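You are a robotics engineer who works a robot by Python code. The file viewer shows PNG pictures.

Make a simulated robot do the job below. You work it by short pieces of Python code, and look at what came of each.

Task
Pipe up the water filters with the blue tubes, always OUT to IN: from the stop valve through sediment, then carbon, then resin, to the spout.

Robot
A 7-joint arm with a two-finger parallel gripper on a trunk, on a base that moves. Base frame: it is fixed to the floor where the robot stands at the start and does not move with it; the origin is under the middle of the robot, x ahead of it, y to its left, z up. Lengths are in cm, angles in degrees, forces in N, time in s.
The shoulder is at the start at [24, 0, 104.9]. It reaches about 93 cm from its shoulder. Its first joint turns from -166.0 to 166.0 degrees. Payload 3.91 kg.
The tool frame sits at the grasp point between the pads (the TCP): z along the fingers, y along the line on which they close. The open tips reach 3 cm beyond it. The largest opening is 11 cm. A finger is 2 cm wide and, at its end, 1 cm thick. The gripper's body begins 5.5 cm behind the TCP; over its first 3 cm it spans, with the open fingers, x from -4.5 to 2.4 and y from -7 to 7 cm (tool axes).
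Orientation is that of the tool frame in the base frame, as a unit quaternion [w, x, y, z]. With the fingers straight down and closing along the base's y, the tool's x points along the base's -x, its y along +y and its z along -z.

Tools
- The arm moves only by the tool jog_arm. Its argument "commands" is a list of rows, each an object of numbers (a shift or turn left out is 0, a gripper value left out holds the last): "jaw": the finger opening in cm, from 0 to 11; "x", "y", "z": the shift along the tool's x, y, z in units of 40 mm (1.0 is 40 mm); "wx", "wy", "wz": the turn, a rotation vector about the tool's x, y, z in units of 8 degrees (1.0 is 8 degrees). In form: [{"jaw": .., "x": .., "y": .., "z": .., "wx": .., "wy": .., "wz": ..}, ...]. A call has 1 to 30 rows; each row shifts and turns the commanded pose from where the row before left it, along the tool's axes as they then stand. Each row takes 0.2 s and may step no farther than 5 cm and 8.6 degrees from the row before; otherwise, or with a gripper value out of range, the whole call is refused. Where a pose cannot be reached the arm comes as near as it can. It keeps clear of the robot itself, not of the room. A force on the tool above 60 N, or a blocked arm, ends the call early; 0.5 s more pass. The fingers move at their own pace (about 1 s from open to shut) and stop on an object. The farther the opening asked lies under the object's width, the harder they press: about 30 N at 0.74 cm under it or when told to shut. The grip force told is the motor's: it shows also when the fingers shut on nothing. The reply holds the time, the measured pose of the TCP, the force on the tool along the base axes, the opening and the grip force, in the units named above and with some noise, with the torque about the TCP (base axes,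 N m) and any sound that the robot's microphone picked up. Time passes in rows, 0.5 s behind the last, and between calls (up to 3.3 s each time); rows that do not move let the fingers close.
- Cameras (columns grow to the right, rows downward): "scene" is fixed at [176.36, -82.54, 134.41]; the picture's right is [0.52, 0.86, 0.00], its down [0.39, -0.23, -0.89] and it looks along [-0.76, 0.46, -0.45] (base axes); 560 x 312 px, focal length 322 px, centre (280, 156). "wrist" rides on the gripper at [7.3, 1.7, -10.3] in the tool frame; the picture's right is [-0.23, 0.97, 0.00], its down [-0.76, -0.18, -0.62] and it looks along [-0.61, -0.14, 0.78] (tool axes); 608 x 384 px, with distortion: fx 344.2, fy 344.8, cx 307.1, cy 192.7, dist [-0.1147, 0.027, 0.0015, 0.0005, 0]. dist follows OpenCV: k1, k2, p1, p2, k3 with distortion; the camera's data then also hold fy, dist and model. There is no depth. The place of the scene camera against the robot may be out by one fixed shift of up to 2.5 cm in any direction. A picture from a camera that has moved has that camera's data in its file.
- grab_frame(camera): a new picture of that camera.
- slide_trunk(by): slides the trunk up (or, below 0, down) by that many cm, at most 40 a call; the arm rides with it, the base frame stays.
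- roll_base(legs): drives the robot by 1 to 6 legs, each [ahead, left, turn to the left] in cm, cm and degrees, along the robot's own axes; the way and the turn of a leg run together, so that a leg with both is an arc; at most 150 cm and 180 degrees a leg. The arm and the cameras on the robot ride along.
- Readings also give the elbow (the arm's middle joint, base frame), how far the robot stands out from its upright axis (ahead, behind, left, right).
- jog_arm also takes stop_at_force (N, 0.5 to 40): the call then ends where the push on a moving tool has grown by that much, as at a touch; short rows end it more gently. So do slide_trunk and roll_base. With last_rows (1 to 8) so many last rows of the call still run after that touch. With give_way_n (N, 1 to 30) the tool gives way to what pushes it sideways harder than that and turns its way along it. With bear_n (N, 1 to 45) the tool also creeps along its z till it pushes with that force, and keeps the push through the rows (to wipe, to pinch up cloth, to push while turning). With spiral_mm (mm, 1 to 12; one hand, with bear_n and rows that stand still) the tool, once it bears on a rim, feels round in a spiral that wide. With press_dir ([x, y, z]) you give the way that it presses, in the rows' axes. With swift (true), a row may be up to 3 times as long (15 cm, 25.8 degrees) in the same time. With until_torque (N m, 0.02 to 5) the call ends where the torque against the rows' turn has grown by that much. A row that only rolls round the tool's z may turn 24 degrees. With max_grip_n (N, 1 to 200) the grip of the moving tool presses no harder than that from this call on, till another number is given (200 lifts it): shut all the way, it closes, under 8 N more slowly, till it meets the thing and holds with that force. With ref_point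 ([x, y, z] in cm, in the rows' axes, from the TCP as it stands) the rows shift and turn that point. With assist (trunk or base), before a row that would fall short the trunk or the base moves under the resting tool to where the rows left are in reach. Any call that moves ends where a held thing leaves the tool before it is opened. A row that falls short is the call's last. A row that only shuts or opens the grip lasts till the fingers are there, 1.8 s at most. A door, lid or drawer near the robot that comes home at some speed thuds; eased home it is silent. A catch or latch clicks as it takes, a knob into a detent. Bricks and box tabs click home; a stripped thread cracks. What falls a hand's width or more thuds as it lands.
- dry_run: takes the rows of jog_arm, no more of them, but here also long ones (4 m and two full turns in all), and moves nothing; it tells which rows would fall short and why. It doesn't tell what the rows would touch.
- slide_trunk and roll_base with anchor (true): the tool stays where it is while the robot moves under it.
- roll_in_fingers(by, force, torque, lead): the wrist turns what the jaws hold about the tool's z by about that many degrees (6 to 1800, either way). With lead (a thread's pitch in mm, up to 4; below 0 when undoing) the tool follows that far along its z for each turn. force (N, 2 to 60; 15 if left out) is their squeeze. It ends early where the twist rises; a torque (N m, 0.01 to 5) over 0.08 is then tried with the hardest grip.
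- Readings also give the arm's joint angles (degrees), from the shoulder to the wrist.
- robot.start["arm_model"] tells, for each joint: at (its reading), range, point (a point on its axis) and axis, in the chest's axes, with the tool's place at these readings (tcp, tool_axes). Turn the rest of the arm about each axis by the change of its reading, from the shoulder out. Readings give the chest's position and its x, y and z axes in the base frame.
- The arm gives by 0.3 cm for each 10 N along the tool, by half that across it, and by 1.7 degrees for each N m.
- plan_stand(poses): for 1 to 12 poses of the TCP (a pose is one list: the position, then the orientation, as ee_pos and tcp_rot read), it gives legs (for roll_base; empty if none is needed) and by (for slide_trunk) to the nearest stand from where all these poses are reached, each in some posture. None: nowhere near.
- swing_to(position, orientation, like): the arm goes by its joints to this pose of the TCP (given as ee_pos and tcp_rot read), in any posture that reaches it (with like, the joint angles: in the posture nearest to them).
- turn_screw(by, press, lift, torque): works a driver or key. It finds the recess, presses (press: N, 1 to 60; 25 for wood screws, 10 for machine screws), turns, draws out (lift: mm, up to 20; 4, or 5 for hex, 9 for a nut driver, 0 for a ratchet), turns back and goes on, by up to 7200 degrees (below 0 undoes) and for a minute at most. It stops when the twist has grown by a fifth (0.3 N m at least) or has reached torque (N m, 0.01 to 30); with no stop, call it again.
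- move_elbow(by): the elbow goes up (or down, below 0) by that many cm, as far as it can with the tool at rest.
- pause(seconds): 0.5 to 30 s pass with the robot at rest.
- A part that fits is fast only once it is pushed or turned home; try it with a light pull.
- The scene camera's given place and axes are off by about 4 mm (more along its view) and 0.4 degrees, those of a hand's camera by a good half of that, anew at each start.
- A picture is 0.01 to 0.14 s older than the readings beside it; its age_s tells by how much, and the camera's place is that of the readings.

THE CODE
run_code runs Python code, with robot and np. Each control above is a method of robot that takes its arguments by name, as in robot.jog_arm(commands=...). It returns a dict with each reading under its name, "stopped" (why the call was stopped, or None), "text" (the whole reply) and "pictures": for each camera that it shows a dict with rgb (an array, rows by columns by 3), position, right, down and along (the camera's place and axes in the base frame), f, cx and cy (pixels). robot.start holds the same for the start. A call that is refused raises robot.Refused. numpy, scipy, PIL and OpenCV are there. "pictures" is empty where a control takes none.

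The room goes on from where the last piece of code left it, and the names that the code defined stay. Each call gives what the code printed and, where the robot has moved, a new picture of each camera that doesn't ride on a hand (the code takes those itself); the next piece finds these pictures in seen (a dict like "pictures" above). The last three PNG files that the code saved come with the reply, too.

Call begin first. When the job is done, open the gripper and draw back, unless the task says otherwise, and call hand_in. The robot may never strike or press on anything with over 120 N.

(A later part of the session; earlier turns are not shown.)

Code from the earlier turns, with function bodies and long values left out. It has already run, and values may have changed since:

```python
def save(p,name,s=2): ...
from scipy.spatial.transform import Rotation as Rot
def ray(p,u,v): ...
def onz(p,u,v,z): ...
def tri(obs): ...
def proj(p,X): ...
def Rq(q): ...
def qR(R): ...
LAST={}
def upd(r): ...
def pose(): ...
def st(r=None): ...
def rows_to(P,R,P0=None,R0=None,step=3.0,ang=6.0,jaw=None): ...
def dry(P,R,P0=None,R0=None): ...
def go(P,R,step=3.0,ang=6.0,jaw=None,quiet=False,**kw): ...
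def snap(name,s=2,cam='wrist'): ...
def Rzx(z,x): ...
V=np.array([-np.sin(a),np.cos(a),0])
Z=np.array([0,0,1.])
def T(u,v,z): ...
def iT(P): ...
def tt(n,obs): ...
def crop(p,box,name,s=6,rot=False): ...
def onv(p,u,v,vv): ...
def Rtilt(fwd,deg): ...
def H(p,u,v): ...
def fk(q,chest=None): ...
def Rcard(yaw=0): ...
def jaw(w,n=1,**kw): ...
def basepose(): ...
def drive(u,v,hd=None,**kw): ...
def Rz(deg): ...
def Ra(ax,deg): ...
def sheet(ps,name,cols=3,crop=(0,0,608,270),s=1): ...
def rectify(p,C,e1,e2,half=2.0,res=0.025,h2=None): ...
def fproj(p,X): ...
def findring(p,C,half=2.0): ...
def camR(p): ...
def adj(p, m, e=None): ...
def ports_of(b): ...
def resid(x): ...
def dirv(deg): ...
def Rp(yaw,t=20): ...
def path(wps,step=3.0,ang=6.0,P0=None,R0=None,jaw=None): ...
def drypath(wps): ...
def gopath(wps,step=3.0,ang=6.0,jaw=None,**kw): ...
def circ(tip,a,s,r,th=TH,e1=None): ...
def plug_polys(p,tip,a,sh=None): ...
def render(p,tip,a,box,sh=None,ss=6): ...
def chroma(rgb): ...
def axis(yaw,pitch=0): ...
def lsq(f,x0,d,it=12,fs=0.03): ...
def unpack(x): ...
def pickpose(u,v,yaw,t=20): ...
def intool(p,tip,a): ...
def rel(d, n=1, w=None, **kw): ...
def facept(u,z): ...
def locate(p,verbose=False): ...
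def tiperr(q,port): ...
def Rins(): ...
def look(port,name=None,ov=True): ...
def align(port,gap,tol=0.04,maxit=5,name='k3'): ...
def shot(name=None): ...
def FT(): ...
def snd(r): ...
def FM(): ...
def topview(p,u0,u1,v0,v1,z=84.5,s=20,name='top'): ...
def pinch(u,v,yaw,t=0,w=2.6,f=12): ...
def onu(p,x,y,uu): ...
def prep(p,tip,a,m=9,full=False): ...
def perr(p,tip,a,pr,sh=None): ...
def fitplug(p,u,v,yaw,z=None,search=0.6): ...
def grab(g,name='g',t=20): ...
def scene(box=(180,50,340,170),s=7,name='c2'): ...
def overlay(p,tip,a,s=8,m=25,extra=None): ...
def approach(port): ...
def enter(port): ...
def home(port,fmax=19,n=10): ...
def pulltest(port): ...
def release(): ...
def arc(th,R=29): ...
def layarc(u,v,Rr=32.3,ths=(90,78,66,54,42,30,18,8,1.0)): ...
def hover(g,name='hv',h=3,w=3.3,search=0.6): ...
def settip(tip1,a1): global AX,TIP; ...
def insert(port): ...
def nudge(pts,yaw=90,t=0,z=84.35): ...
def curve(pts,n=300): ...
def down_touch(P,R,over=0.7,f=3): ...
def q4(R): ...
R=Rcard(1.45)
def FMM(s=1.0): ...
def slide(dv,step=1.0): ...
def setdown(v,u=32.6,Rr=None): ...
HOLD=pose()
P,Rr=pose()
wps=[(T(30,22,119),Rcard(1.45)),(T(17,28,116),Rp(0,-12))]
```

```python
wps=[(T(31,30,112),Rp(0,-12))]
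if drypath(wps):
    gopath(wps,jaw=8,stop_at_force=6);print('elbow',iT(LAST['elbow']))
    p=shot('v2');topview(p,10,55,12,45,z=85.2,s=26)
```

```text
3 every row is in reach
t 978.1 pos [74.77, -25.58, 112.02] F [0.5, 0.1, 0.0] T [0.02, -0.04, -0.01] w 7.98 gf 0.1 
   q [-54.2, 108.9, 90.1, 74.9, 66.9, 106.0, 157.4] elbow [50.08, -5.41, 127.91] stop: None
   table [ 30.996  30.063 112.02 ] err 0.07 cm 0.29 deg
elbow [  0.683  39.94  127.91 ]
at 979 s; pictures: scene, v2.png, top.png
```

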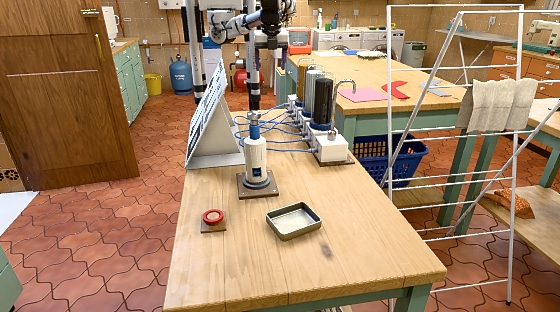

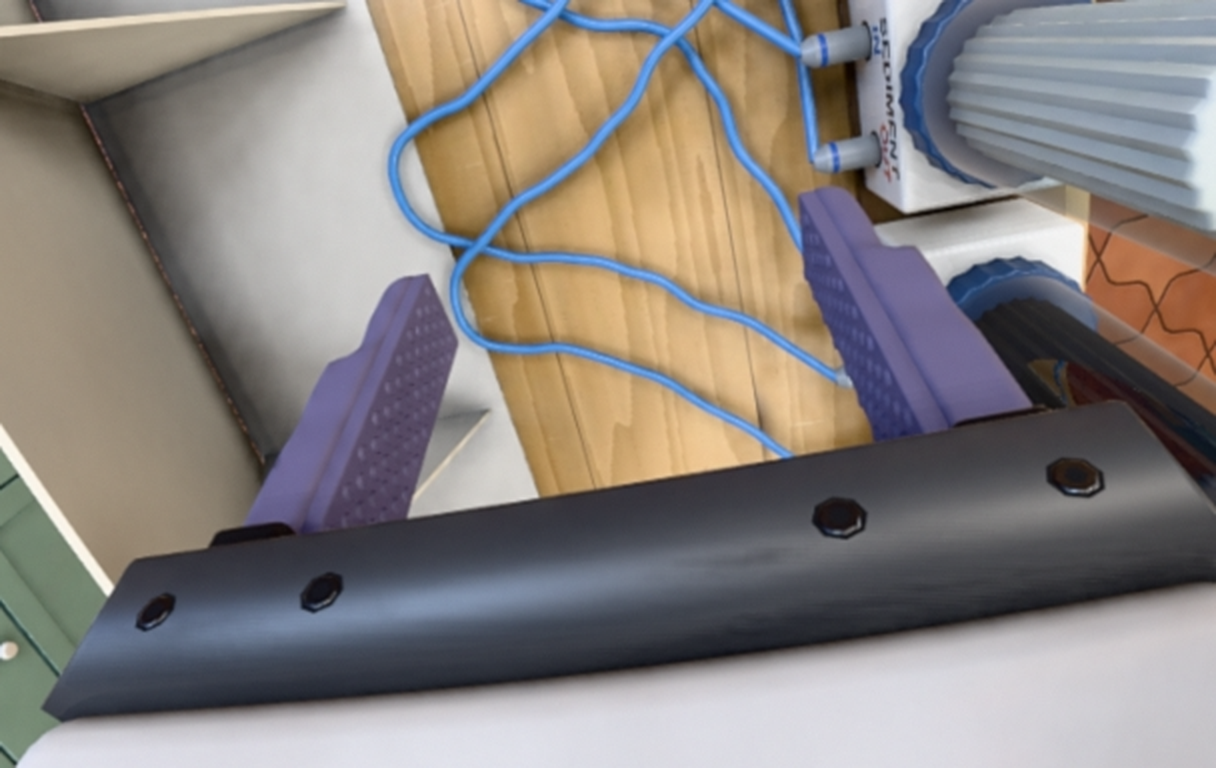

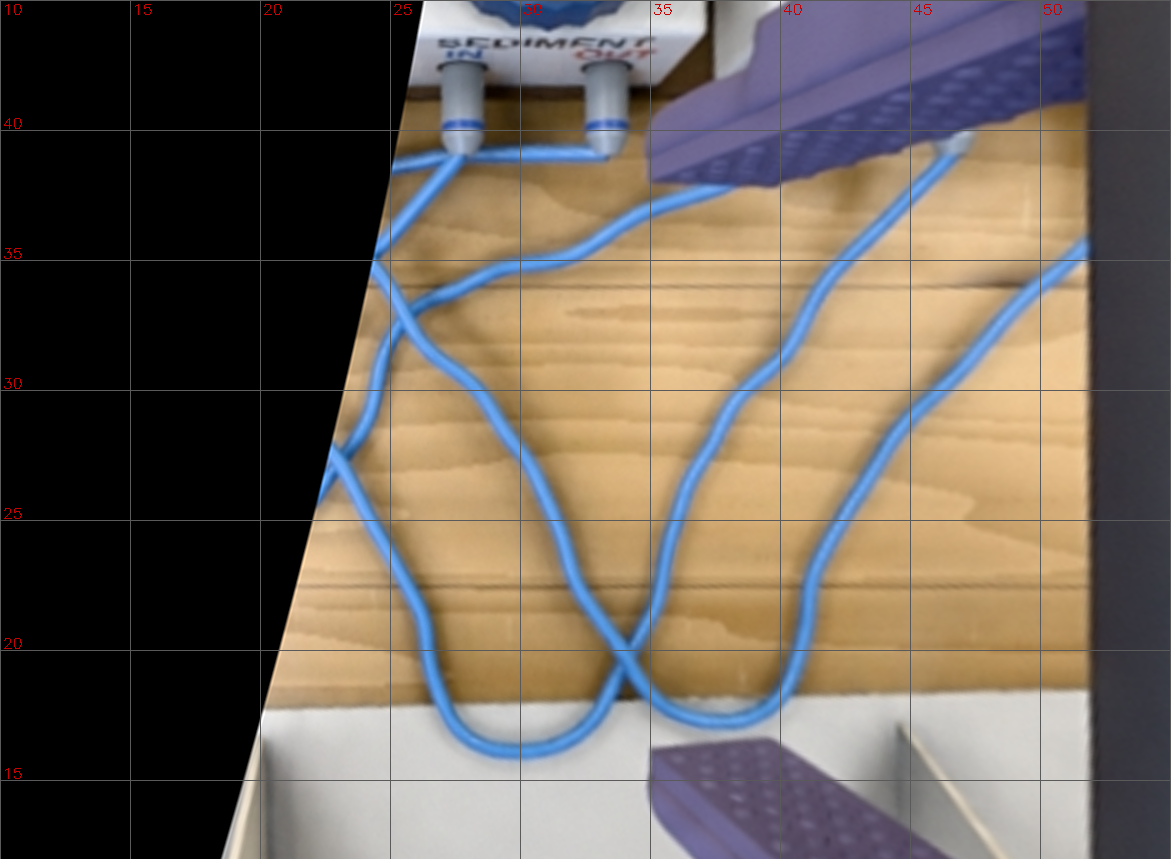

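```python
wps=[(T(28,27,114),Rp(0,0)),(T(28,27,114),Rp(90,0)),(T(28,27,114),Rp(180,0)),(T(26,28,114),Rp(258,-5)),(T(24.4,29.8,92),Rp(258,-5))]
if drypath(wps):
    gopath(wps[:4],jaw=2.0,ang=8);print('elbow',iT(LAST['elbow']))
    gopath(wps[4:],step=2,stop_at_force=5);print('elbow',iT(LAST['elbow']))
    p=shot('v3');topview(p,12,42,12,38,z=85.2,s=30)
    scene((170,20,360,190),5,'sc')
```

```text
28 every row is in reach
t 986.7 pos [69.49, -25.71, 113.89] F [-0.1, 0.7, 0.2] T [0.01, -0.02, 0.03] w 2.0 gf 0.0 
   q [-66.9, 112.9, 82.5, 98.5, 70.9, 95.4, -111.5] elbow [45.24, 0.34, 130.56] stop: None
   table [ 26.12   28.033 113.89 ] err 0.17 cm 0.29 deg
elbow [ -5.909  43.551 130.56 ]
t 996.2 pos [68.47, -23.65, 92.02] F [0.5, -0.1, 0.2] T [-0.04, 0.0, -0.06] w 2.0 gf 0.0 
   q [-68.9, 98.2, 101.6, 107.8, 90.1, 78.7, -116.9] elbow [46.82, 3.41, 120.64] stop: None
   table [24.424 29.585 92.02 ] err 0.22 cm 0.12 deg
elbow [ -5.546  46.984 120.64 ]
at 997 s; pictures: scene, v3.png, top.png, sc.png
```

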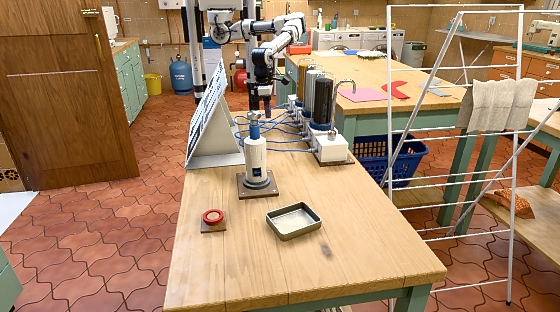

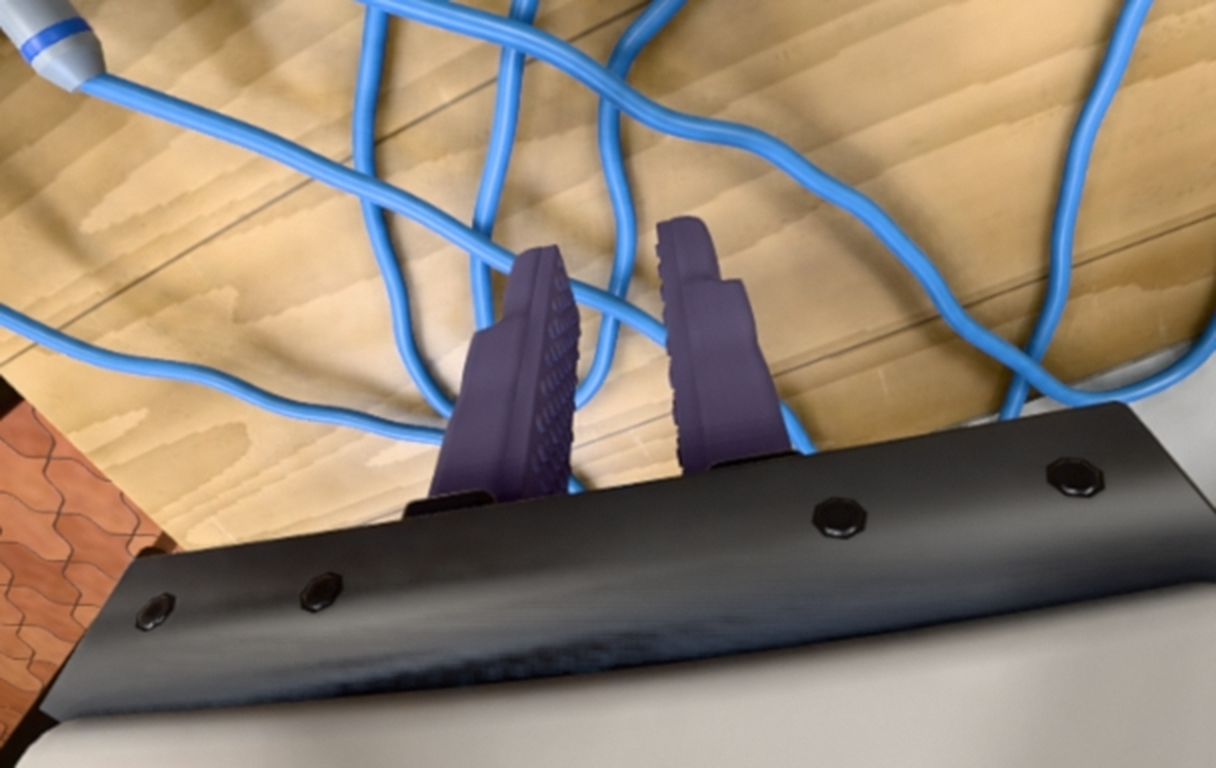

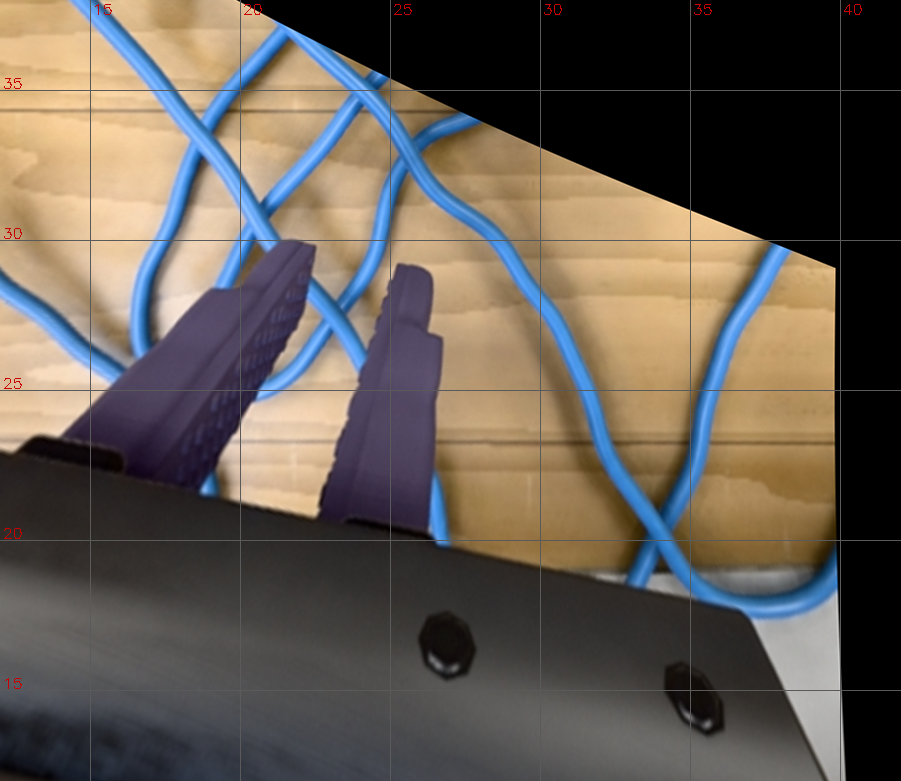

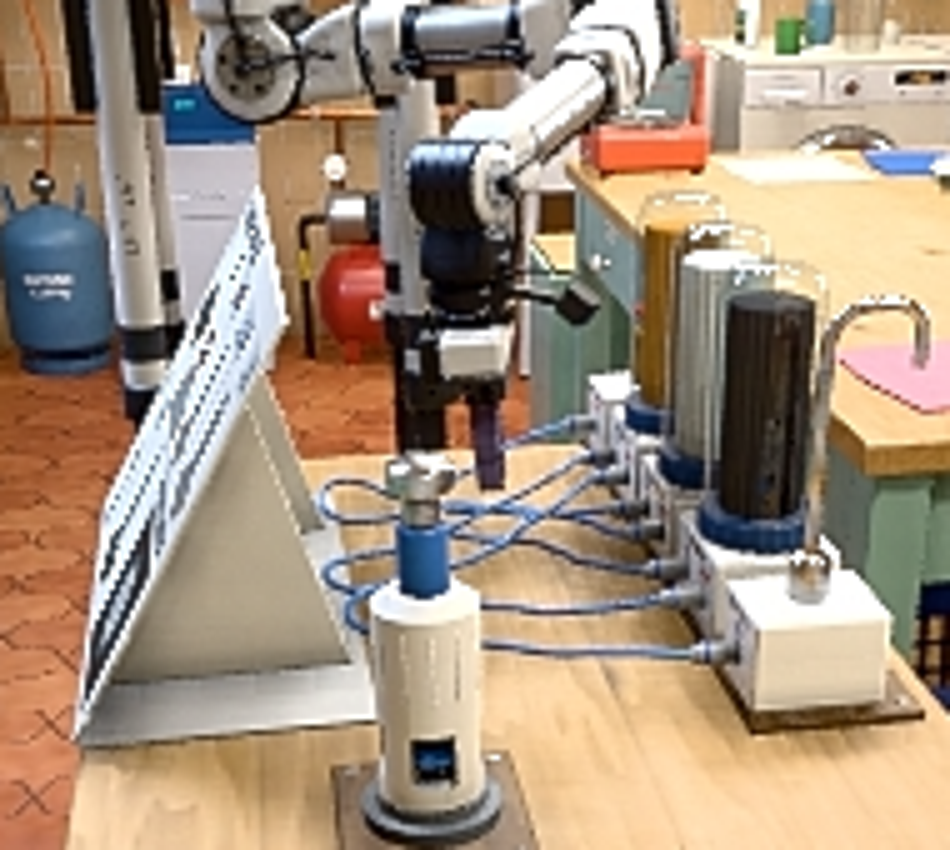

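```python
Rq=Rp(258,-5)
gopath([(T(24.6,29.8,87.35),Rq)],step=0.7,stop_at_force=4)
p=shot('v4')
jaw(0,3,max_grip_n=10)
p=shot('v5')
```

```text
Traceback (most recent call last):
  File "code144", line 2, in <module>
    gopath([(T(24.6,29.8,87.35),Rq)],step=0.7,stop_at_force=4)
    ~~~~~~^^^^^^^^^^^^^^^^^^^^^^^^^^^^^^^^^^^^^^^^^^^^^^^^^^^^
  File "code40", line 22, in gopath
    rows=path(wps,step,ang,jaw=jaw)
  File "code40", line 12, in path
    if P0 is None: P0,R0=pose()
                         ~~~~^^
  File "code4", line 10, in pose
    def pose(): return np.array(LAST['ee_pos'],float),Rq(LAST['tcp_rot'])
                                                      ~~^^^^^^^^^^^^^^^^^
TypeError: 'numpy.ndarray' object is not callable
at 997 s; pictures: none, as the robot has not moved
```

```python
def Rq(q): return Rot.from_quat([q[1],q[2],q[3],q[0]]).as_matrix()
print(iT(pose()[0]), np.degrees(np.linalg.norm(Rot.from_matrix(pose()[1].T@Rp(258,-5)).as_rotvec())))
R_pin=Rp(258,-5)
gopath([(T(24.6,29.8,87.35),R_pin)],step=0.7,stop_at_force=4)
p=shot('v4')
jaw(0,3,max_grip_n=10)
p=shot('v5')
```

```text
[24.421 29.594 92.02 ] 0.12202561193572309
t 999.1 pos [68.64, -23.36, 87.43] F [0.1, 0.2, 0.0] T [0.01, -0.02, 0.03] w 2.0 gf 0.0 
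   q [-67.7, 94.6, 106.1, 106.1, 94.5, 75.5, -117.3] elbow [47.31, 3.15, 118.09] stop: None
   table [24.478 29.916 87.43 ] err 0.19 cm 0.12 deg
t 1001.9 pos [68.63, -23.36, 87.42] F [0.0, 0.0, 0.0] T [0.02, 0.02, 0.0] w 0.61 gf 9.5 
   q [-67.7, 94.6, 106.2, 106.1, 94.5, 75.5, -117.3] elbow [47.31, 3.15, 118.09] stop: None
at 1002 s; pictures: scene, v4.png, v5.png
```

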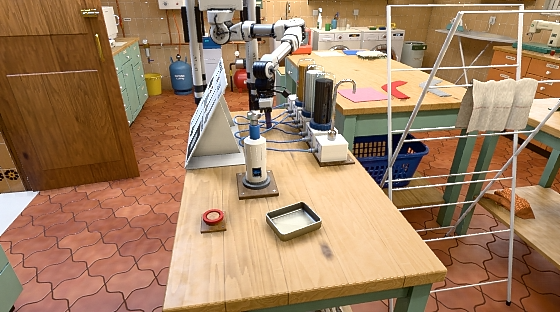

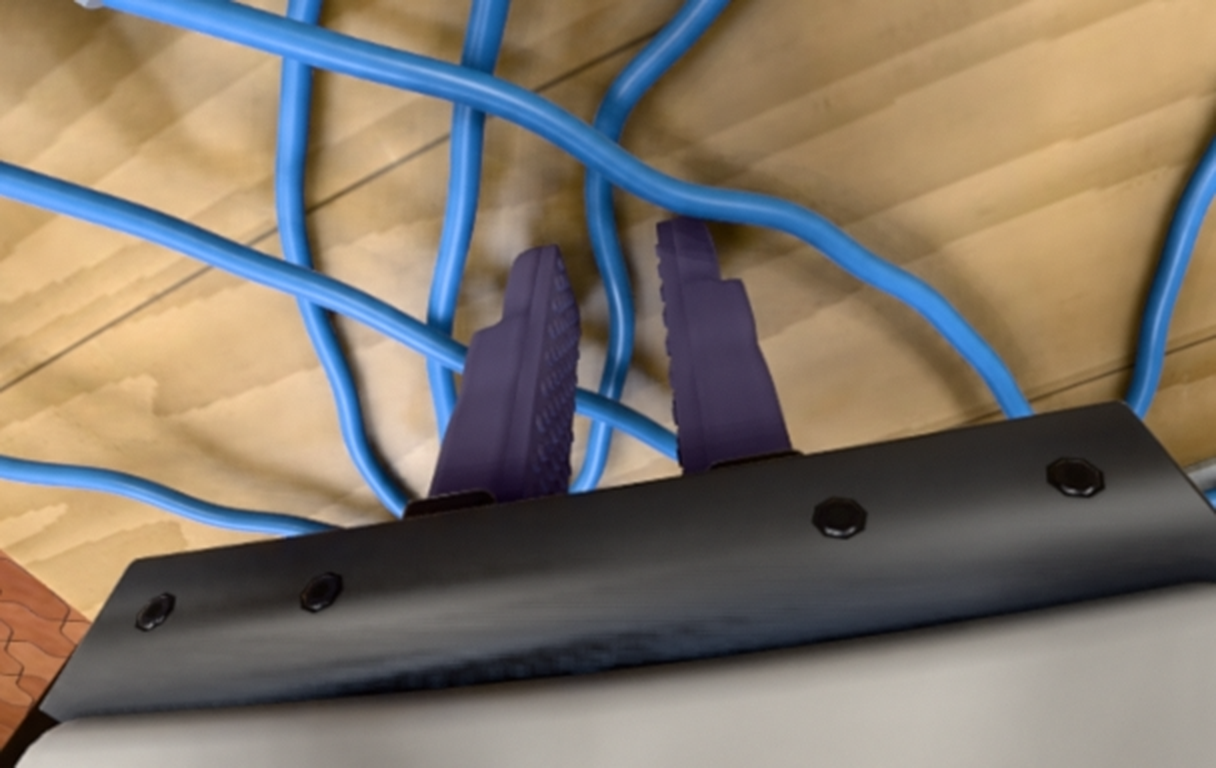

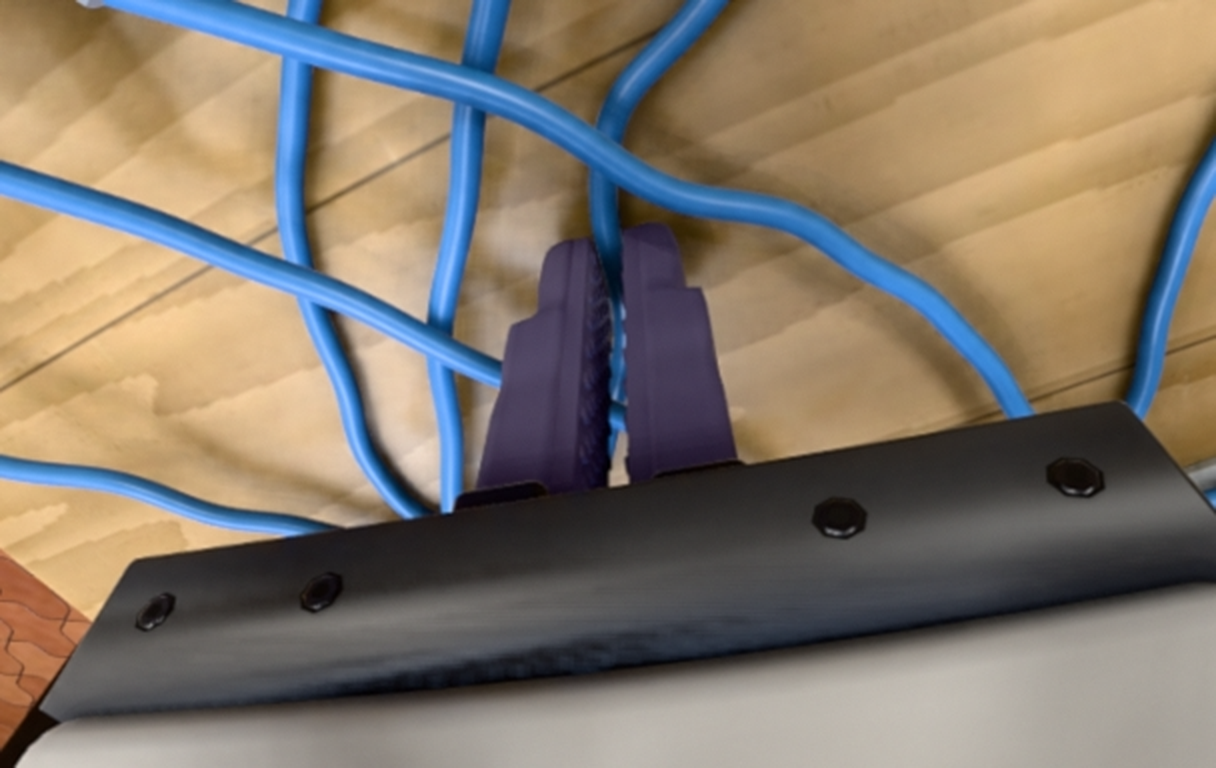

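```python
def tipPose(u,v,z,yaw,t):
    R_=Rp(yaw,t);return (T(u,v,z)-2.2*R_[:,2],R_)
wps=[tipPose(25.5,28.7,86.2,259,2),tipPose(27.6,25.9,86.5,261,9)]
gopath(wps,step=0.6,ang=2,stop_at_force=3.5);print(FMM(0.5))
p=shot('v5')
scene((200,70,350,180),7,'sc')
```

```text
t 1004.9 pos [70.41, -27.96, 88.52] F [-0.1, -0.4, 0.1] T [0.01, 0.01, 0.0] w 0.61 gf 10.6 
   q [-64.6, 89.9, 100.7, 97.2, 83.0, 75.8, -112.1] elbow [48.03, 1.34, 115.49] stop: None
   table [27.792 26.268 88.52 ] err 0.21 cm 0.17 deg
(array([-0.51, -0.42, -0.19]), array([-0.03, -0.02,  0.04]))
at 1006 s; pictures: scene, v5.png, sc.png
```

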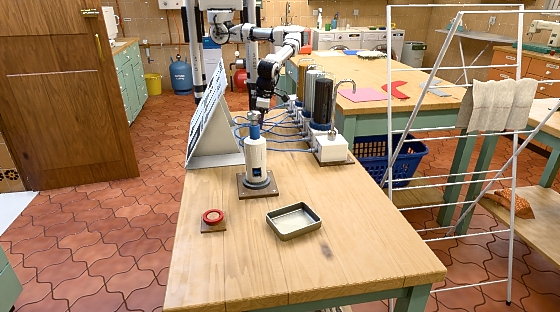

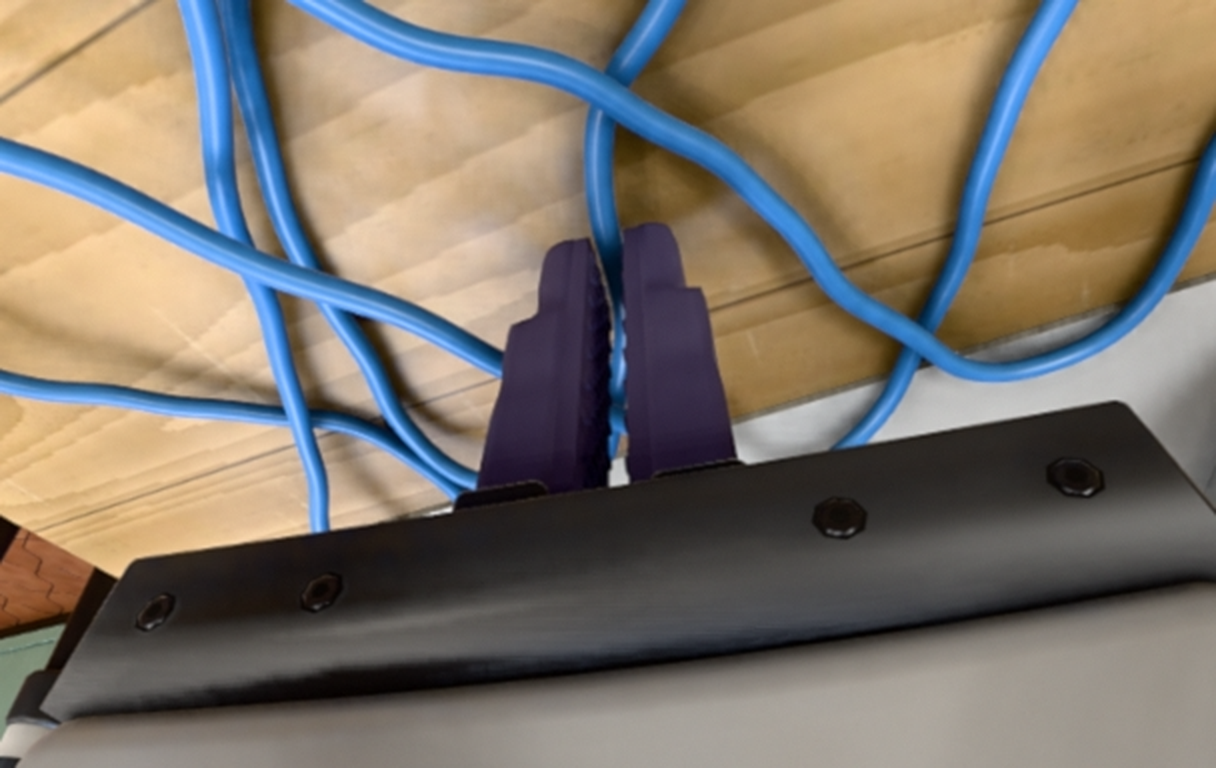

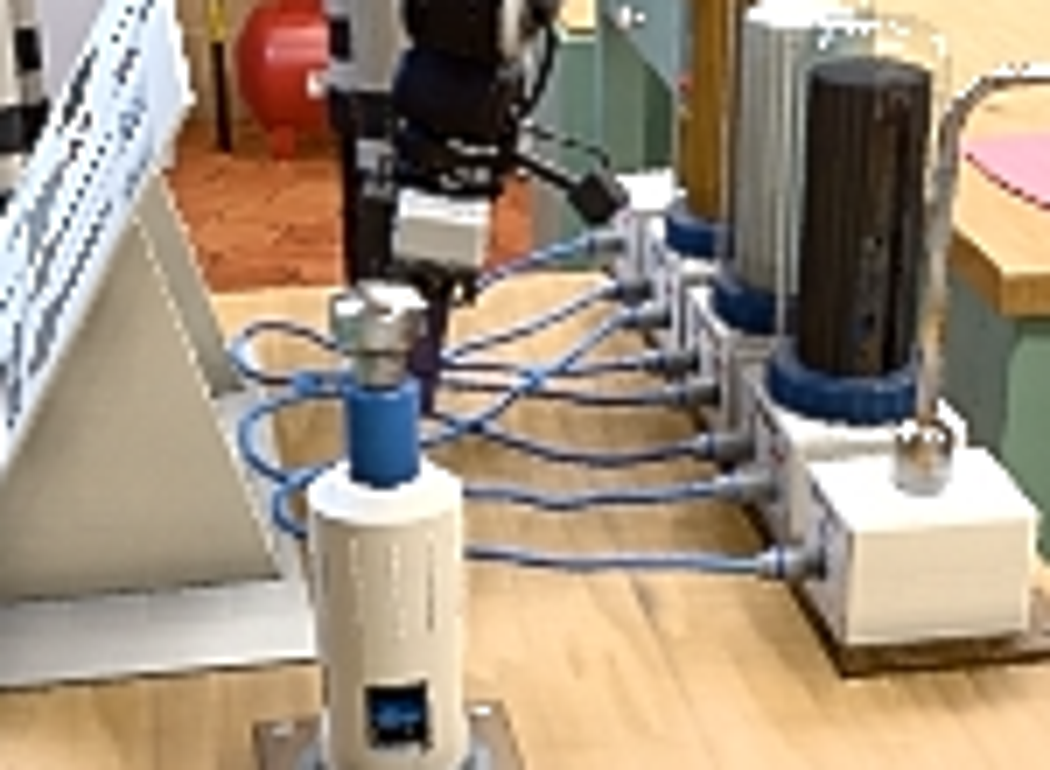

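```python
wps=[tipPose(30,23.8,86.5,270,12),tipPose(33,22.0,86.3,280,13)]
gopath(wps,step=0.6,ang=2,stop_at_force=3.5);print(FMM(0.5))
p=shot('v5')
scene((200,70,350,180),7,'sc')
```

```text
clock: 1009.3
ee_pos: [73.64, -33.15, 88.42]
tcp_rot: [0.067, 0.771, 0.627, -0.086]
ft_force: [0.1, 2.2, 1.2]
wrist_torque: [0.09, -0.01, 0.0]
grip_width: 0.61
grip_force: 10.1
joint angles: [-57.7, 87.3, 98.9, 89.6, 82.8, 73.1, -129.8]
elbow: [51.0, -2.09, 114.27]
joints allow a turn about the tool's z of: [300.0, -40.0]
trunk travel left (down, up): [-68.0, 0.2]
robot x, y, heading: [-2.6, -11.83, -21.6]
stands out: [84.5, 34.0, 35.2, 34.0]
chest position: [10.42, -17.02, 116.47]
chest axes: [[0.9302, -0.3669, 0.0001], [0.3669, 0.9302, -0.0001], [0.0, 0.0001, 1.0]]
stopped in row 12: the force on the tool changed by as much as was asked; the commanded pose now lies on the row's line, as far along as the tool got
t 1009.3 pos [73.64, -33.15, 88.42] F [0.1, 2.2, 1.2] T [0.09, -0.01, 0.0] w 0.61 gf 10.1 
   q [-57.7, 87.3, 98.9, 89.6, 82.8, 73.1, -129.8] elbow [51.0, -2.09, 114.27] stop: stopped in row 12: the force on the tool changed by as much as was asked; the commanded pose now lies on the row's line, as far along as the tool got
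   table [32.68  22.597 88.42 ] err 0.26 cm 0.81 deg
(array([-1.15,  1.75,  0.51]), array([ 0.11, -0.02, -0.01]))
at 1010 s; pictures: scene, v5.png, sc.png
```

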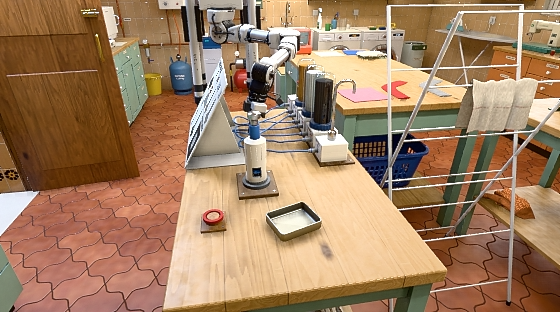

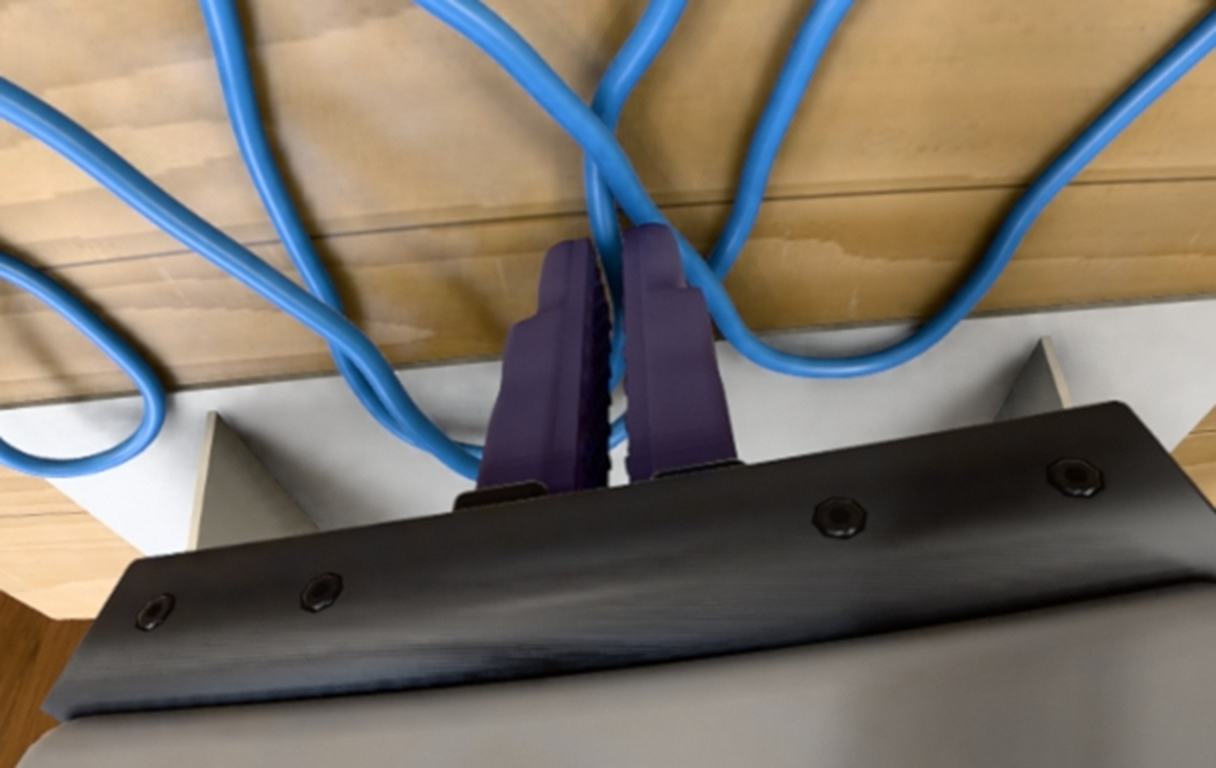

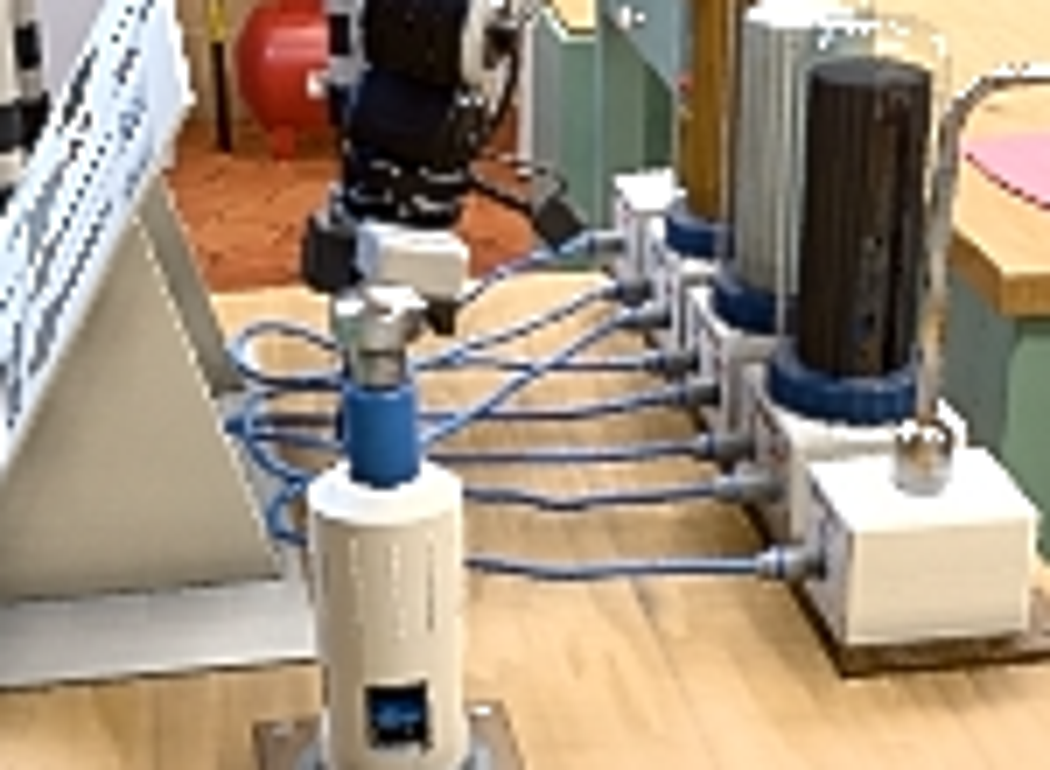

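```python
rel(0.4*V-0.8*Z,4,stop_at_force=4);print(FMM(0.5))
jaw(1.5,3)
P_,R_=pose()
gopath([(P_+5*Z+1*V,R_),(T(32,28,104),Rp(275,0))],step=1.2,stop_at_force=4)
jaw(8,2)
p=shot('v6');topview(p,5,55,5,40,z=85,s=22)
print('elbow',iT(LAST['elbow']))
```

```text
(array([-0.45, -1.  ,  1.96]), array([-0.02, -0.01,  0.03]))
t 1014.2 pos [73.84, -32.75, 87.74] F [-0.9, 0.8, 2.6] T [0.04, 0.0, 0.01] w 1.69 gf 0.1 
   q [-57.9, 86.6, 99.4, 88.8, 83.1, 72.5, -128.6] elbow [50.81, -2.45, 113.61] stop: None
t 1021.6 pos [74.92, -28.03, 104.18] F [0.6, -0.5, 0.6] T [-0.04, 0.02, 0.0] w 1.5 gf 0.2 
   q [-59.1, 103.6, 92.2, 89.2, 76.3, 88.1, -124.7] elbow [49.75, -2.06, 125.11] stop: None
   table [ 32.022  27.834 104.18 ] err 0.25 cm 0.33 deg
t 1022.9 pos [74.92, -28.0, 103.87] F [-0.1, 1.2, -0.2] T [0.01, 0.01, 0.02] w 8.03 gf 0.1 
   q [-59.0, 103.5, 92.2, 89.2, 76.4, 88.0, -124.8] elbow [49.9, -2.22, 124.86] stop: None
elbow [ -0.638  42.849 124.86 ]
at 1023 s; pictures: scene, v6.png, top.png
```

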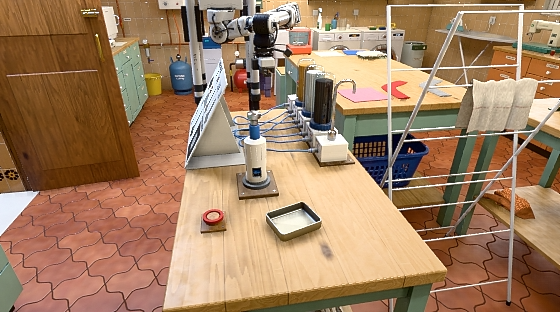

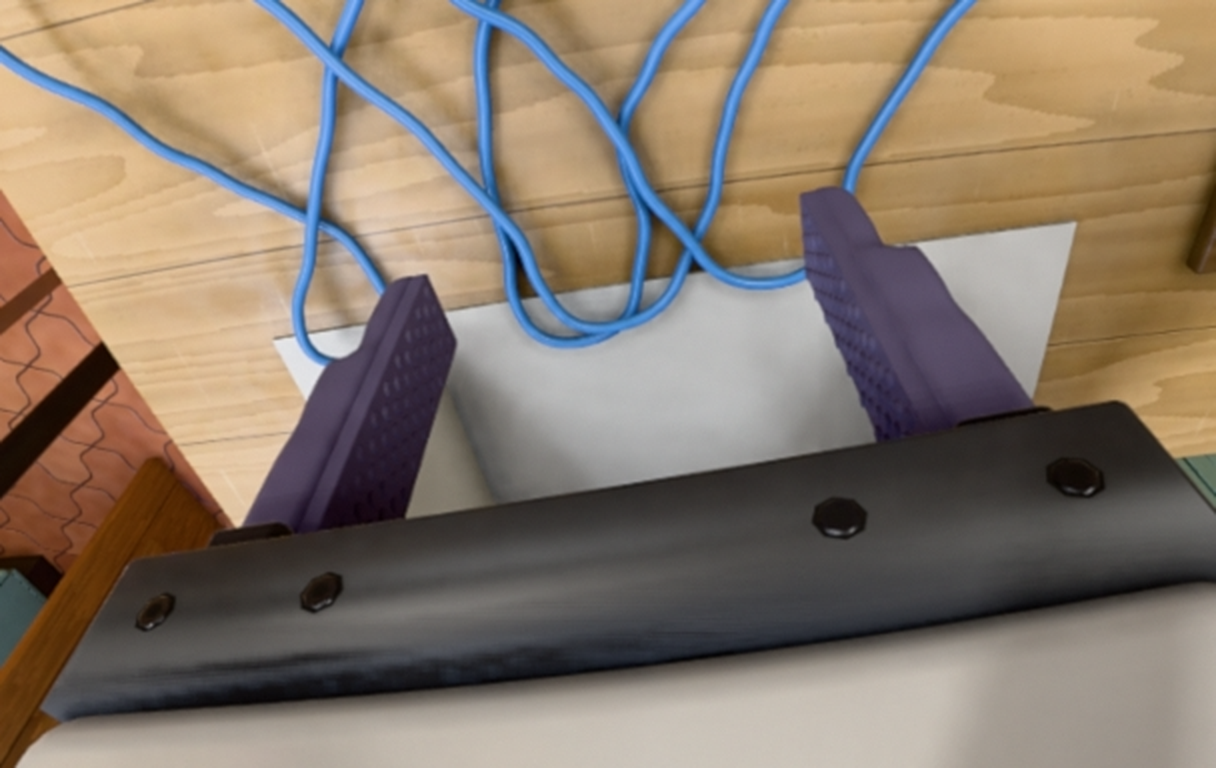

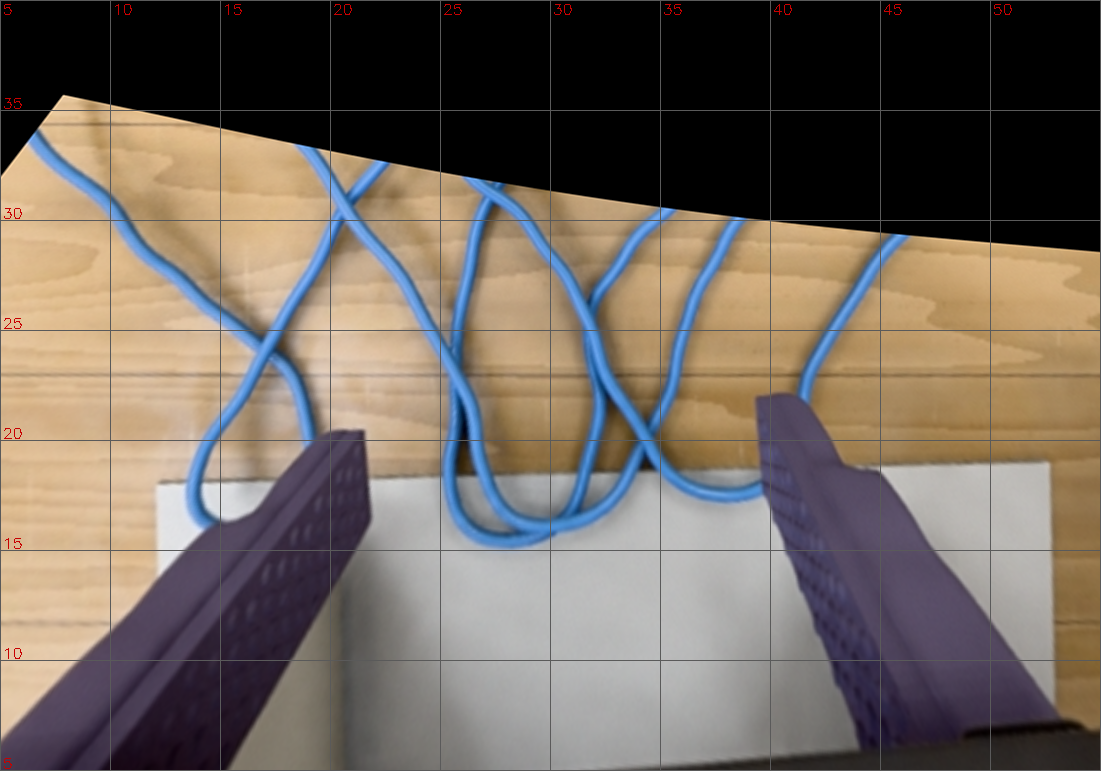

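```python
Ph,Rh=HOLD
wps=[(T(28,27,116),Rp(270,0)),(T(28,27,116),Rp(180,0)),(T(28,27,116),Rp(90,0)),(T(28,27,116),Rp(0,0)),(Ph-12*Rh[:,2],Rh),(Ph-6*Rh[:,2],Rh)]
if drypath(wps):
    gopath(wps[:-1],jaw=4,ang=8);print('elbow',iT(LAST['elbow']))
    gopath(wps[-1:],step=1.5,stop_at_force=4)
    p=shot('u11')
```

```text
30 every row is in reach
t 1033.5 pos [72.28, -35.78, 120.27] F [0.4, 0.1, -0.4] T [0.0, 0.01, 0.02] w 4.06 gf 0.0 
   q [-54.3, 97.3, 65.9, 78.9, 60.7, 98.3, 143.5] elbow [51.47, -3.89, 122.84] stop: None
   table [ 32.363  19.653 120.27 ] err 0.24 cm 0.41 deg
elbow [  1.429  41.86  122.84 ]
t 1036.4 pos [71.2, -38.84, 114.93] F [0.1, -0.2, 0.1] T [0.01, -0.04, -0.02] w 4.06 gf 0.2 
   q [-54.0, 93.8, 69.9, 84.7, 62.8, 92.1, 141.7] elbow [51.77, -4.21, 119.49] stop: None
   table [ 32.463  16.41  114.93 ] err 0.06 cm 0.44 deg
at 1037 s; pictures: scene, u11.png
```

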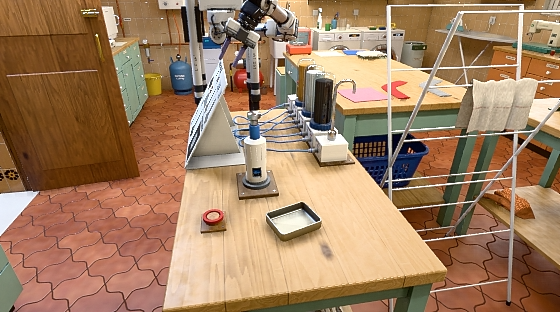

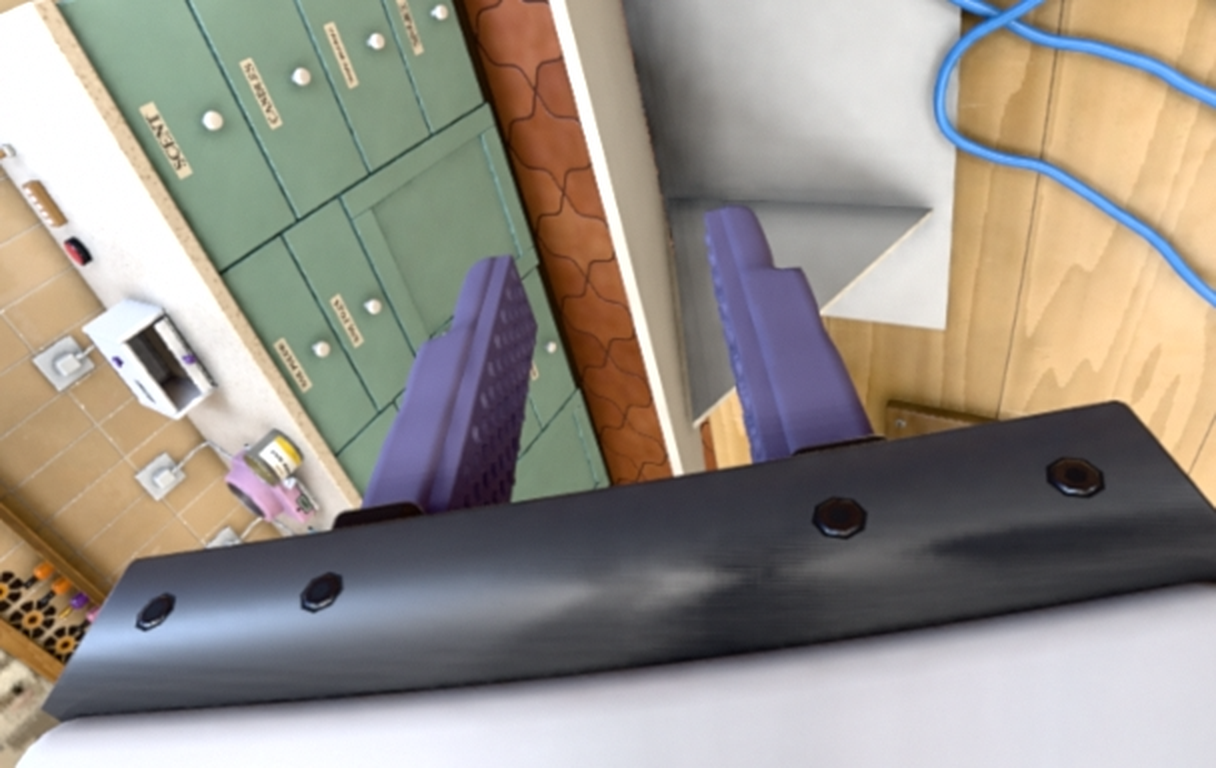

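```python
gopath([(Ph,Rh)],step=1.0,stop_at_force=3)
r=upd(robot.move_elbow(by=5));print('elbow',iT(LAST['elbow']),LAST['joint angles'])
gopath([(Ph,Rh)],step=1.0,stop_at_force=3)
jaw(1.5,2,max_grip_n=40);jaw(0,3,max_grip_n=40)
print(FMM(0.5))
rel(0.22*Z,2);print(iT(pose()[0]),FMM(0.5))
slide(8,2.0)
print('elbow',iT(LAST['elbow']),LAST['joint angles'])
p=shot('u9')
scene((200,70,350,180),7,'sc')
```

```text
t 1039.7 pos [70.12, -41.76, 109.45] F [-0.2, -0.3, 0.3] T [-0.01, -0.02, -0.06] w 4.06 gf 0.1 
   q [-53.1, 89.8, 73.6, 89.4, 67.0, 86.8, 139.2] elbow [52.54, -4.79, 117.21] stop: None
   table [ 32.512  13.297 109.45 ] err 0.32 cm 0.11 deg
elbow [  1.373  41.645 121.45 ] [-54.8, 97.0, 81.5, 89.6, 59.1, 79.7, 142.8]
t 1041.1 pos [70.1, -41.78, 109.7] F [0.3, 0.5, -1.2] T [-0.01, -0.01, -0.01] w 4.06 gf 0.0 
   q [-54.8, 97.0, 81.4, 89.6, 59.1, 79.8, 142.7] elbow [51.34, -4.07, 121.45] stop: None
   table [ 32.5    13.271 109.7  ] err 0.18 cm 0.11 deg
t 1042.1 pos [70.3, -41.67, 109.68] F [-0.1, 0.7, 0.0] T [0.01, -0.01, -0.02] w 1.53 gf 0.1 
   q [-54.9, 97.0, 81.3, 89.5, 59.1, 79.9, 142.8] elbow [51.74, -3.68, 121.66] stop: None
t 1043.3 pos [70.27, -41.72, 109.7] F [-0.3, -0.7, 0.3] T [0.06, -0.04, -0.01] w 0.28 gf 29.7 
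   q [-54.8, 97.1, 81.4, 89.5, 59.2, 79.9, 142.7] elbow [51.83, -3.93, 121.64] stop: None
(array([ 0.2 , -0.64,  0.52]), array([0.09, 0.  , 0.  ]))
[ 32.683  13.353 109.82 ] (array([-0.04,  0.05, -3.43]), array([0.15, 0.02, 0.01]))
[ 32.72  15.55 109.63] [-0.1  -0.26 -2.95] [ 0.08 -0.02  0.  ] None
[ 32.76  17.28 109.84] [ 0.13 -0.27 -3.27] [ 0.02  0.02 -0.01] None
[ 32.65  19.22 109.85] [ 0.12 -0.86 -0.74] [ 0.08 -0.01  0.04] None
[ 32.69  21.43 109.75] [ 0.5   0.01 -0.46] [ 0.08 -0.01  0.07] None
elbow [ -1.118  44.057 120.78 ] [-60.0, 95.6, 80.0, 84.6, 58.8, 85.8, 151.2]
at 1053 s; pictures: scene, u9.png, sc.png
```

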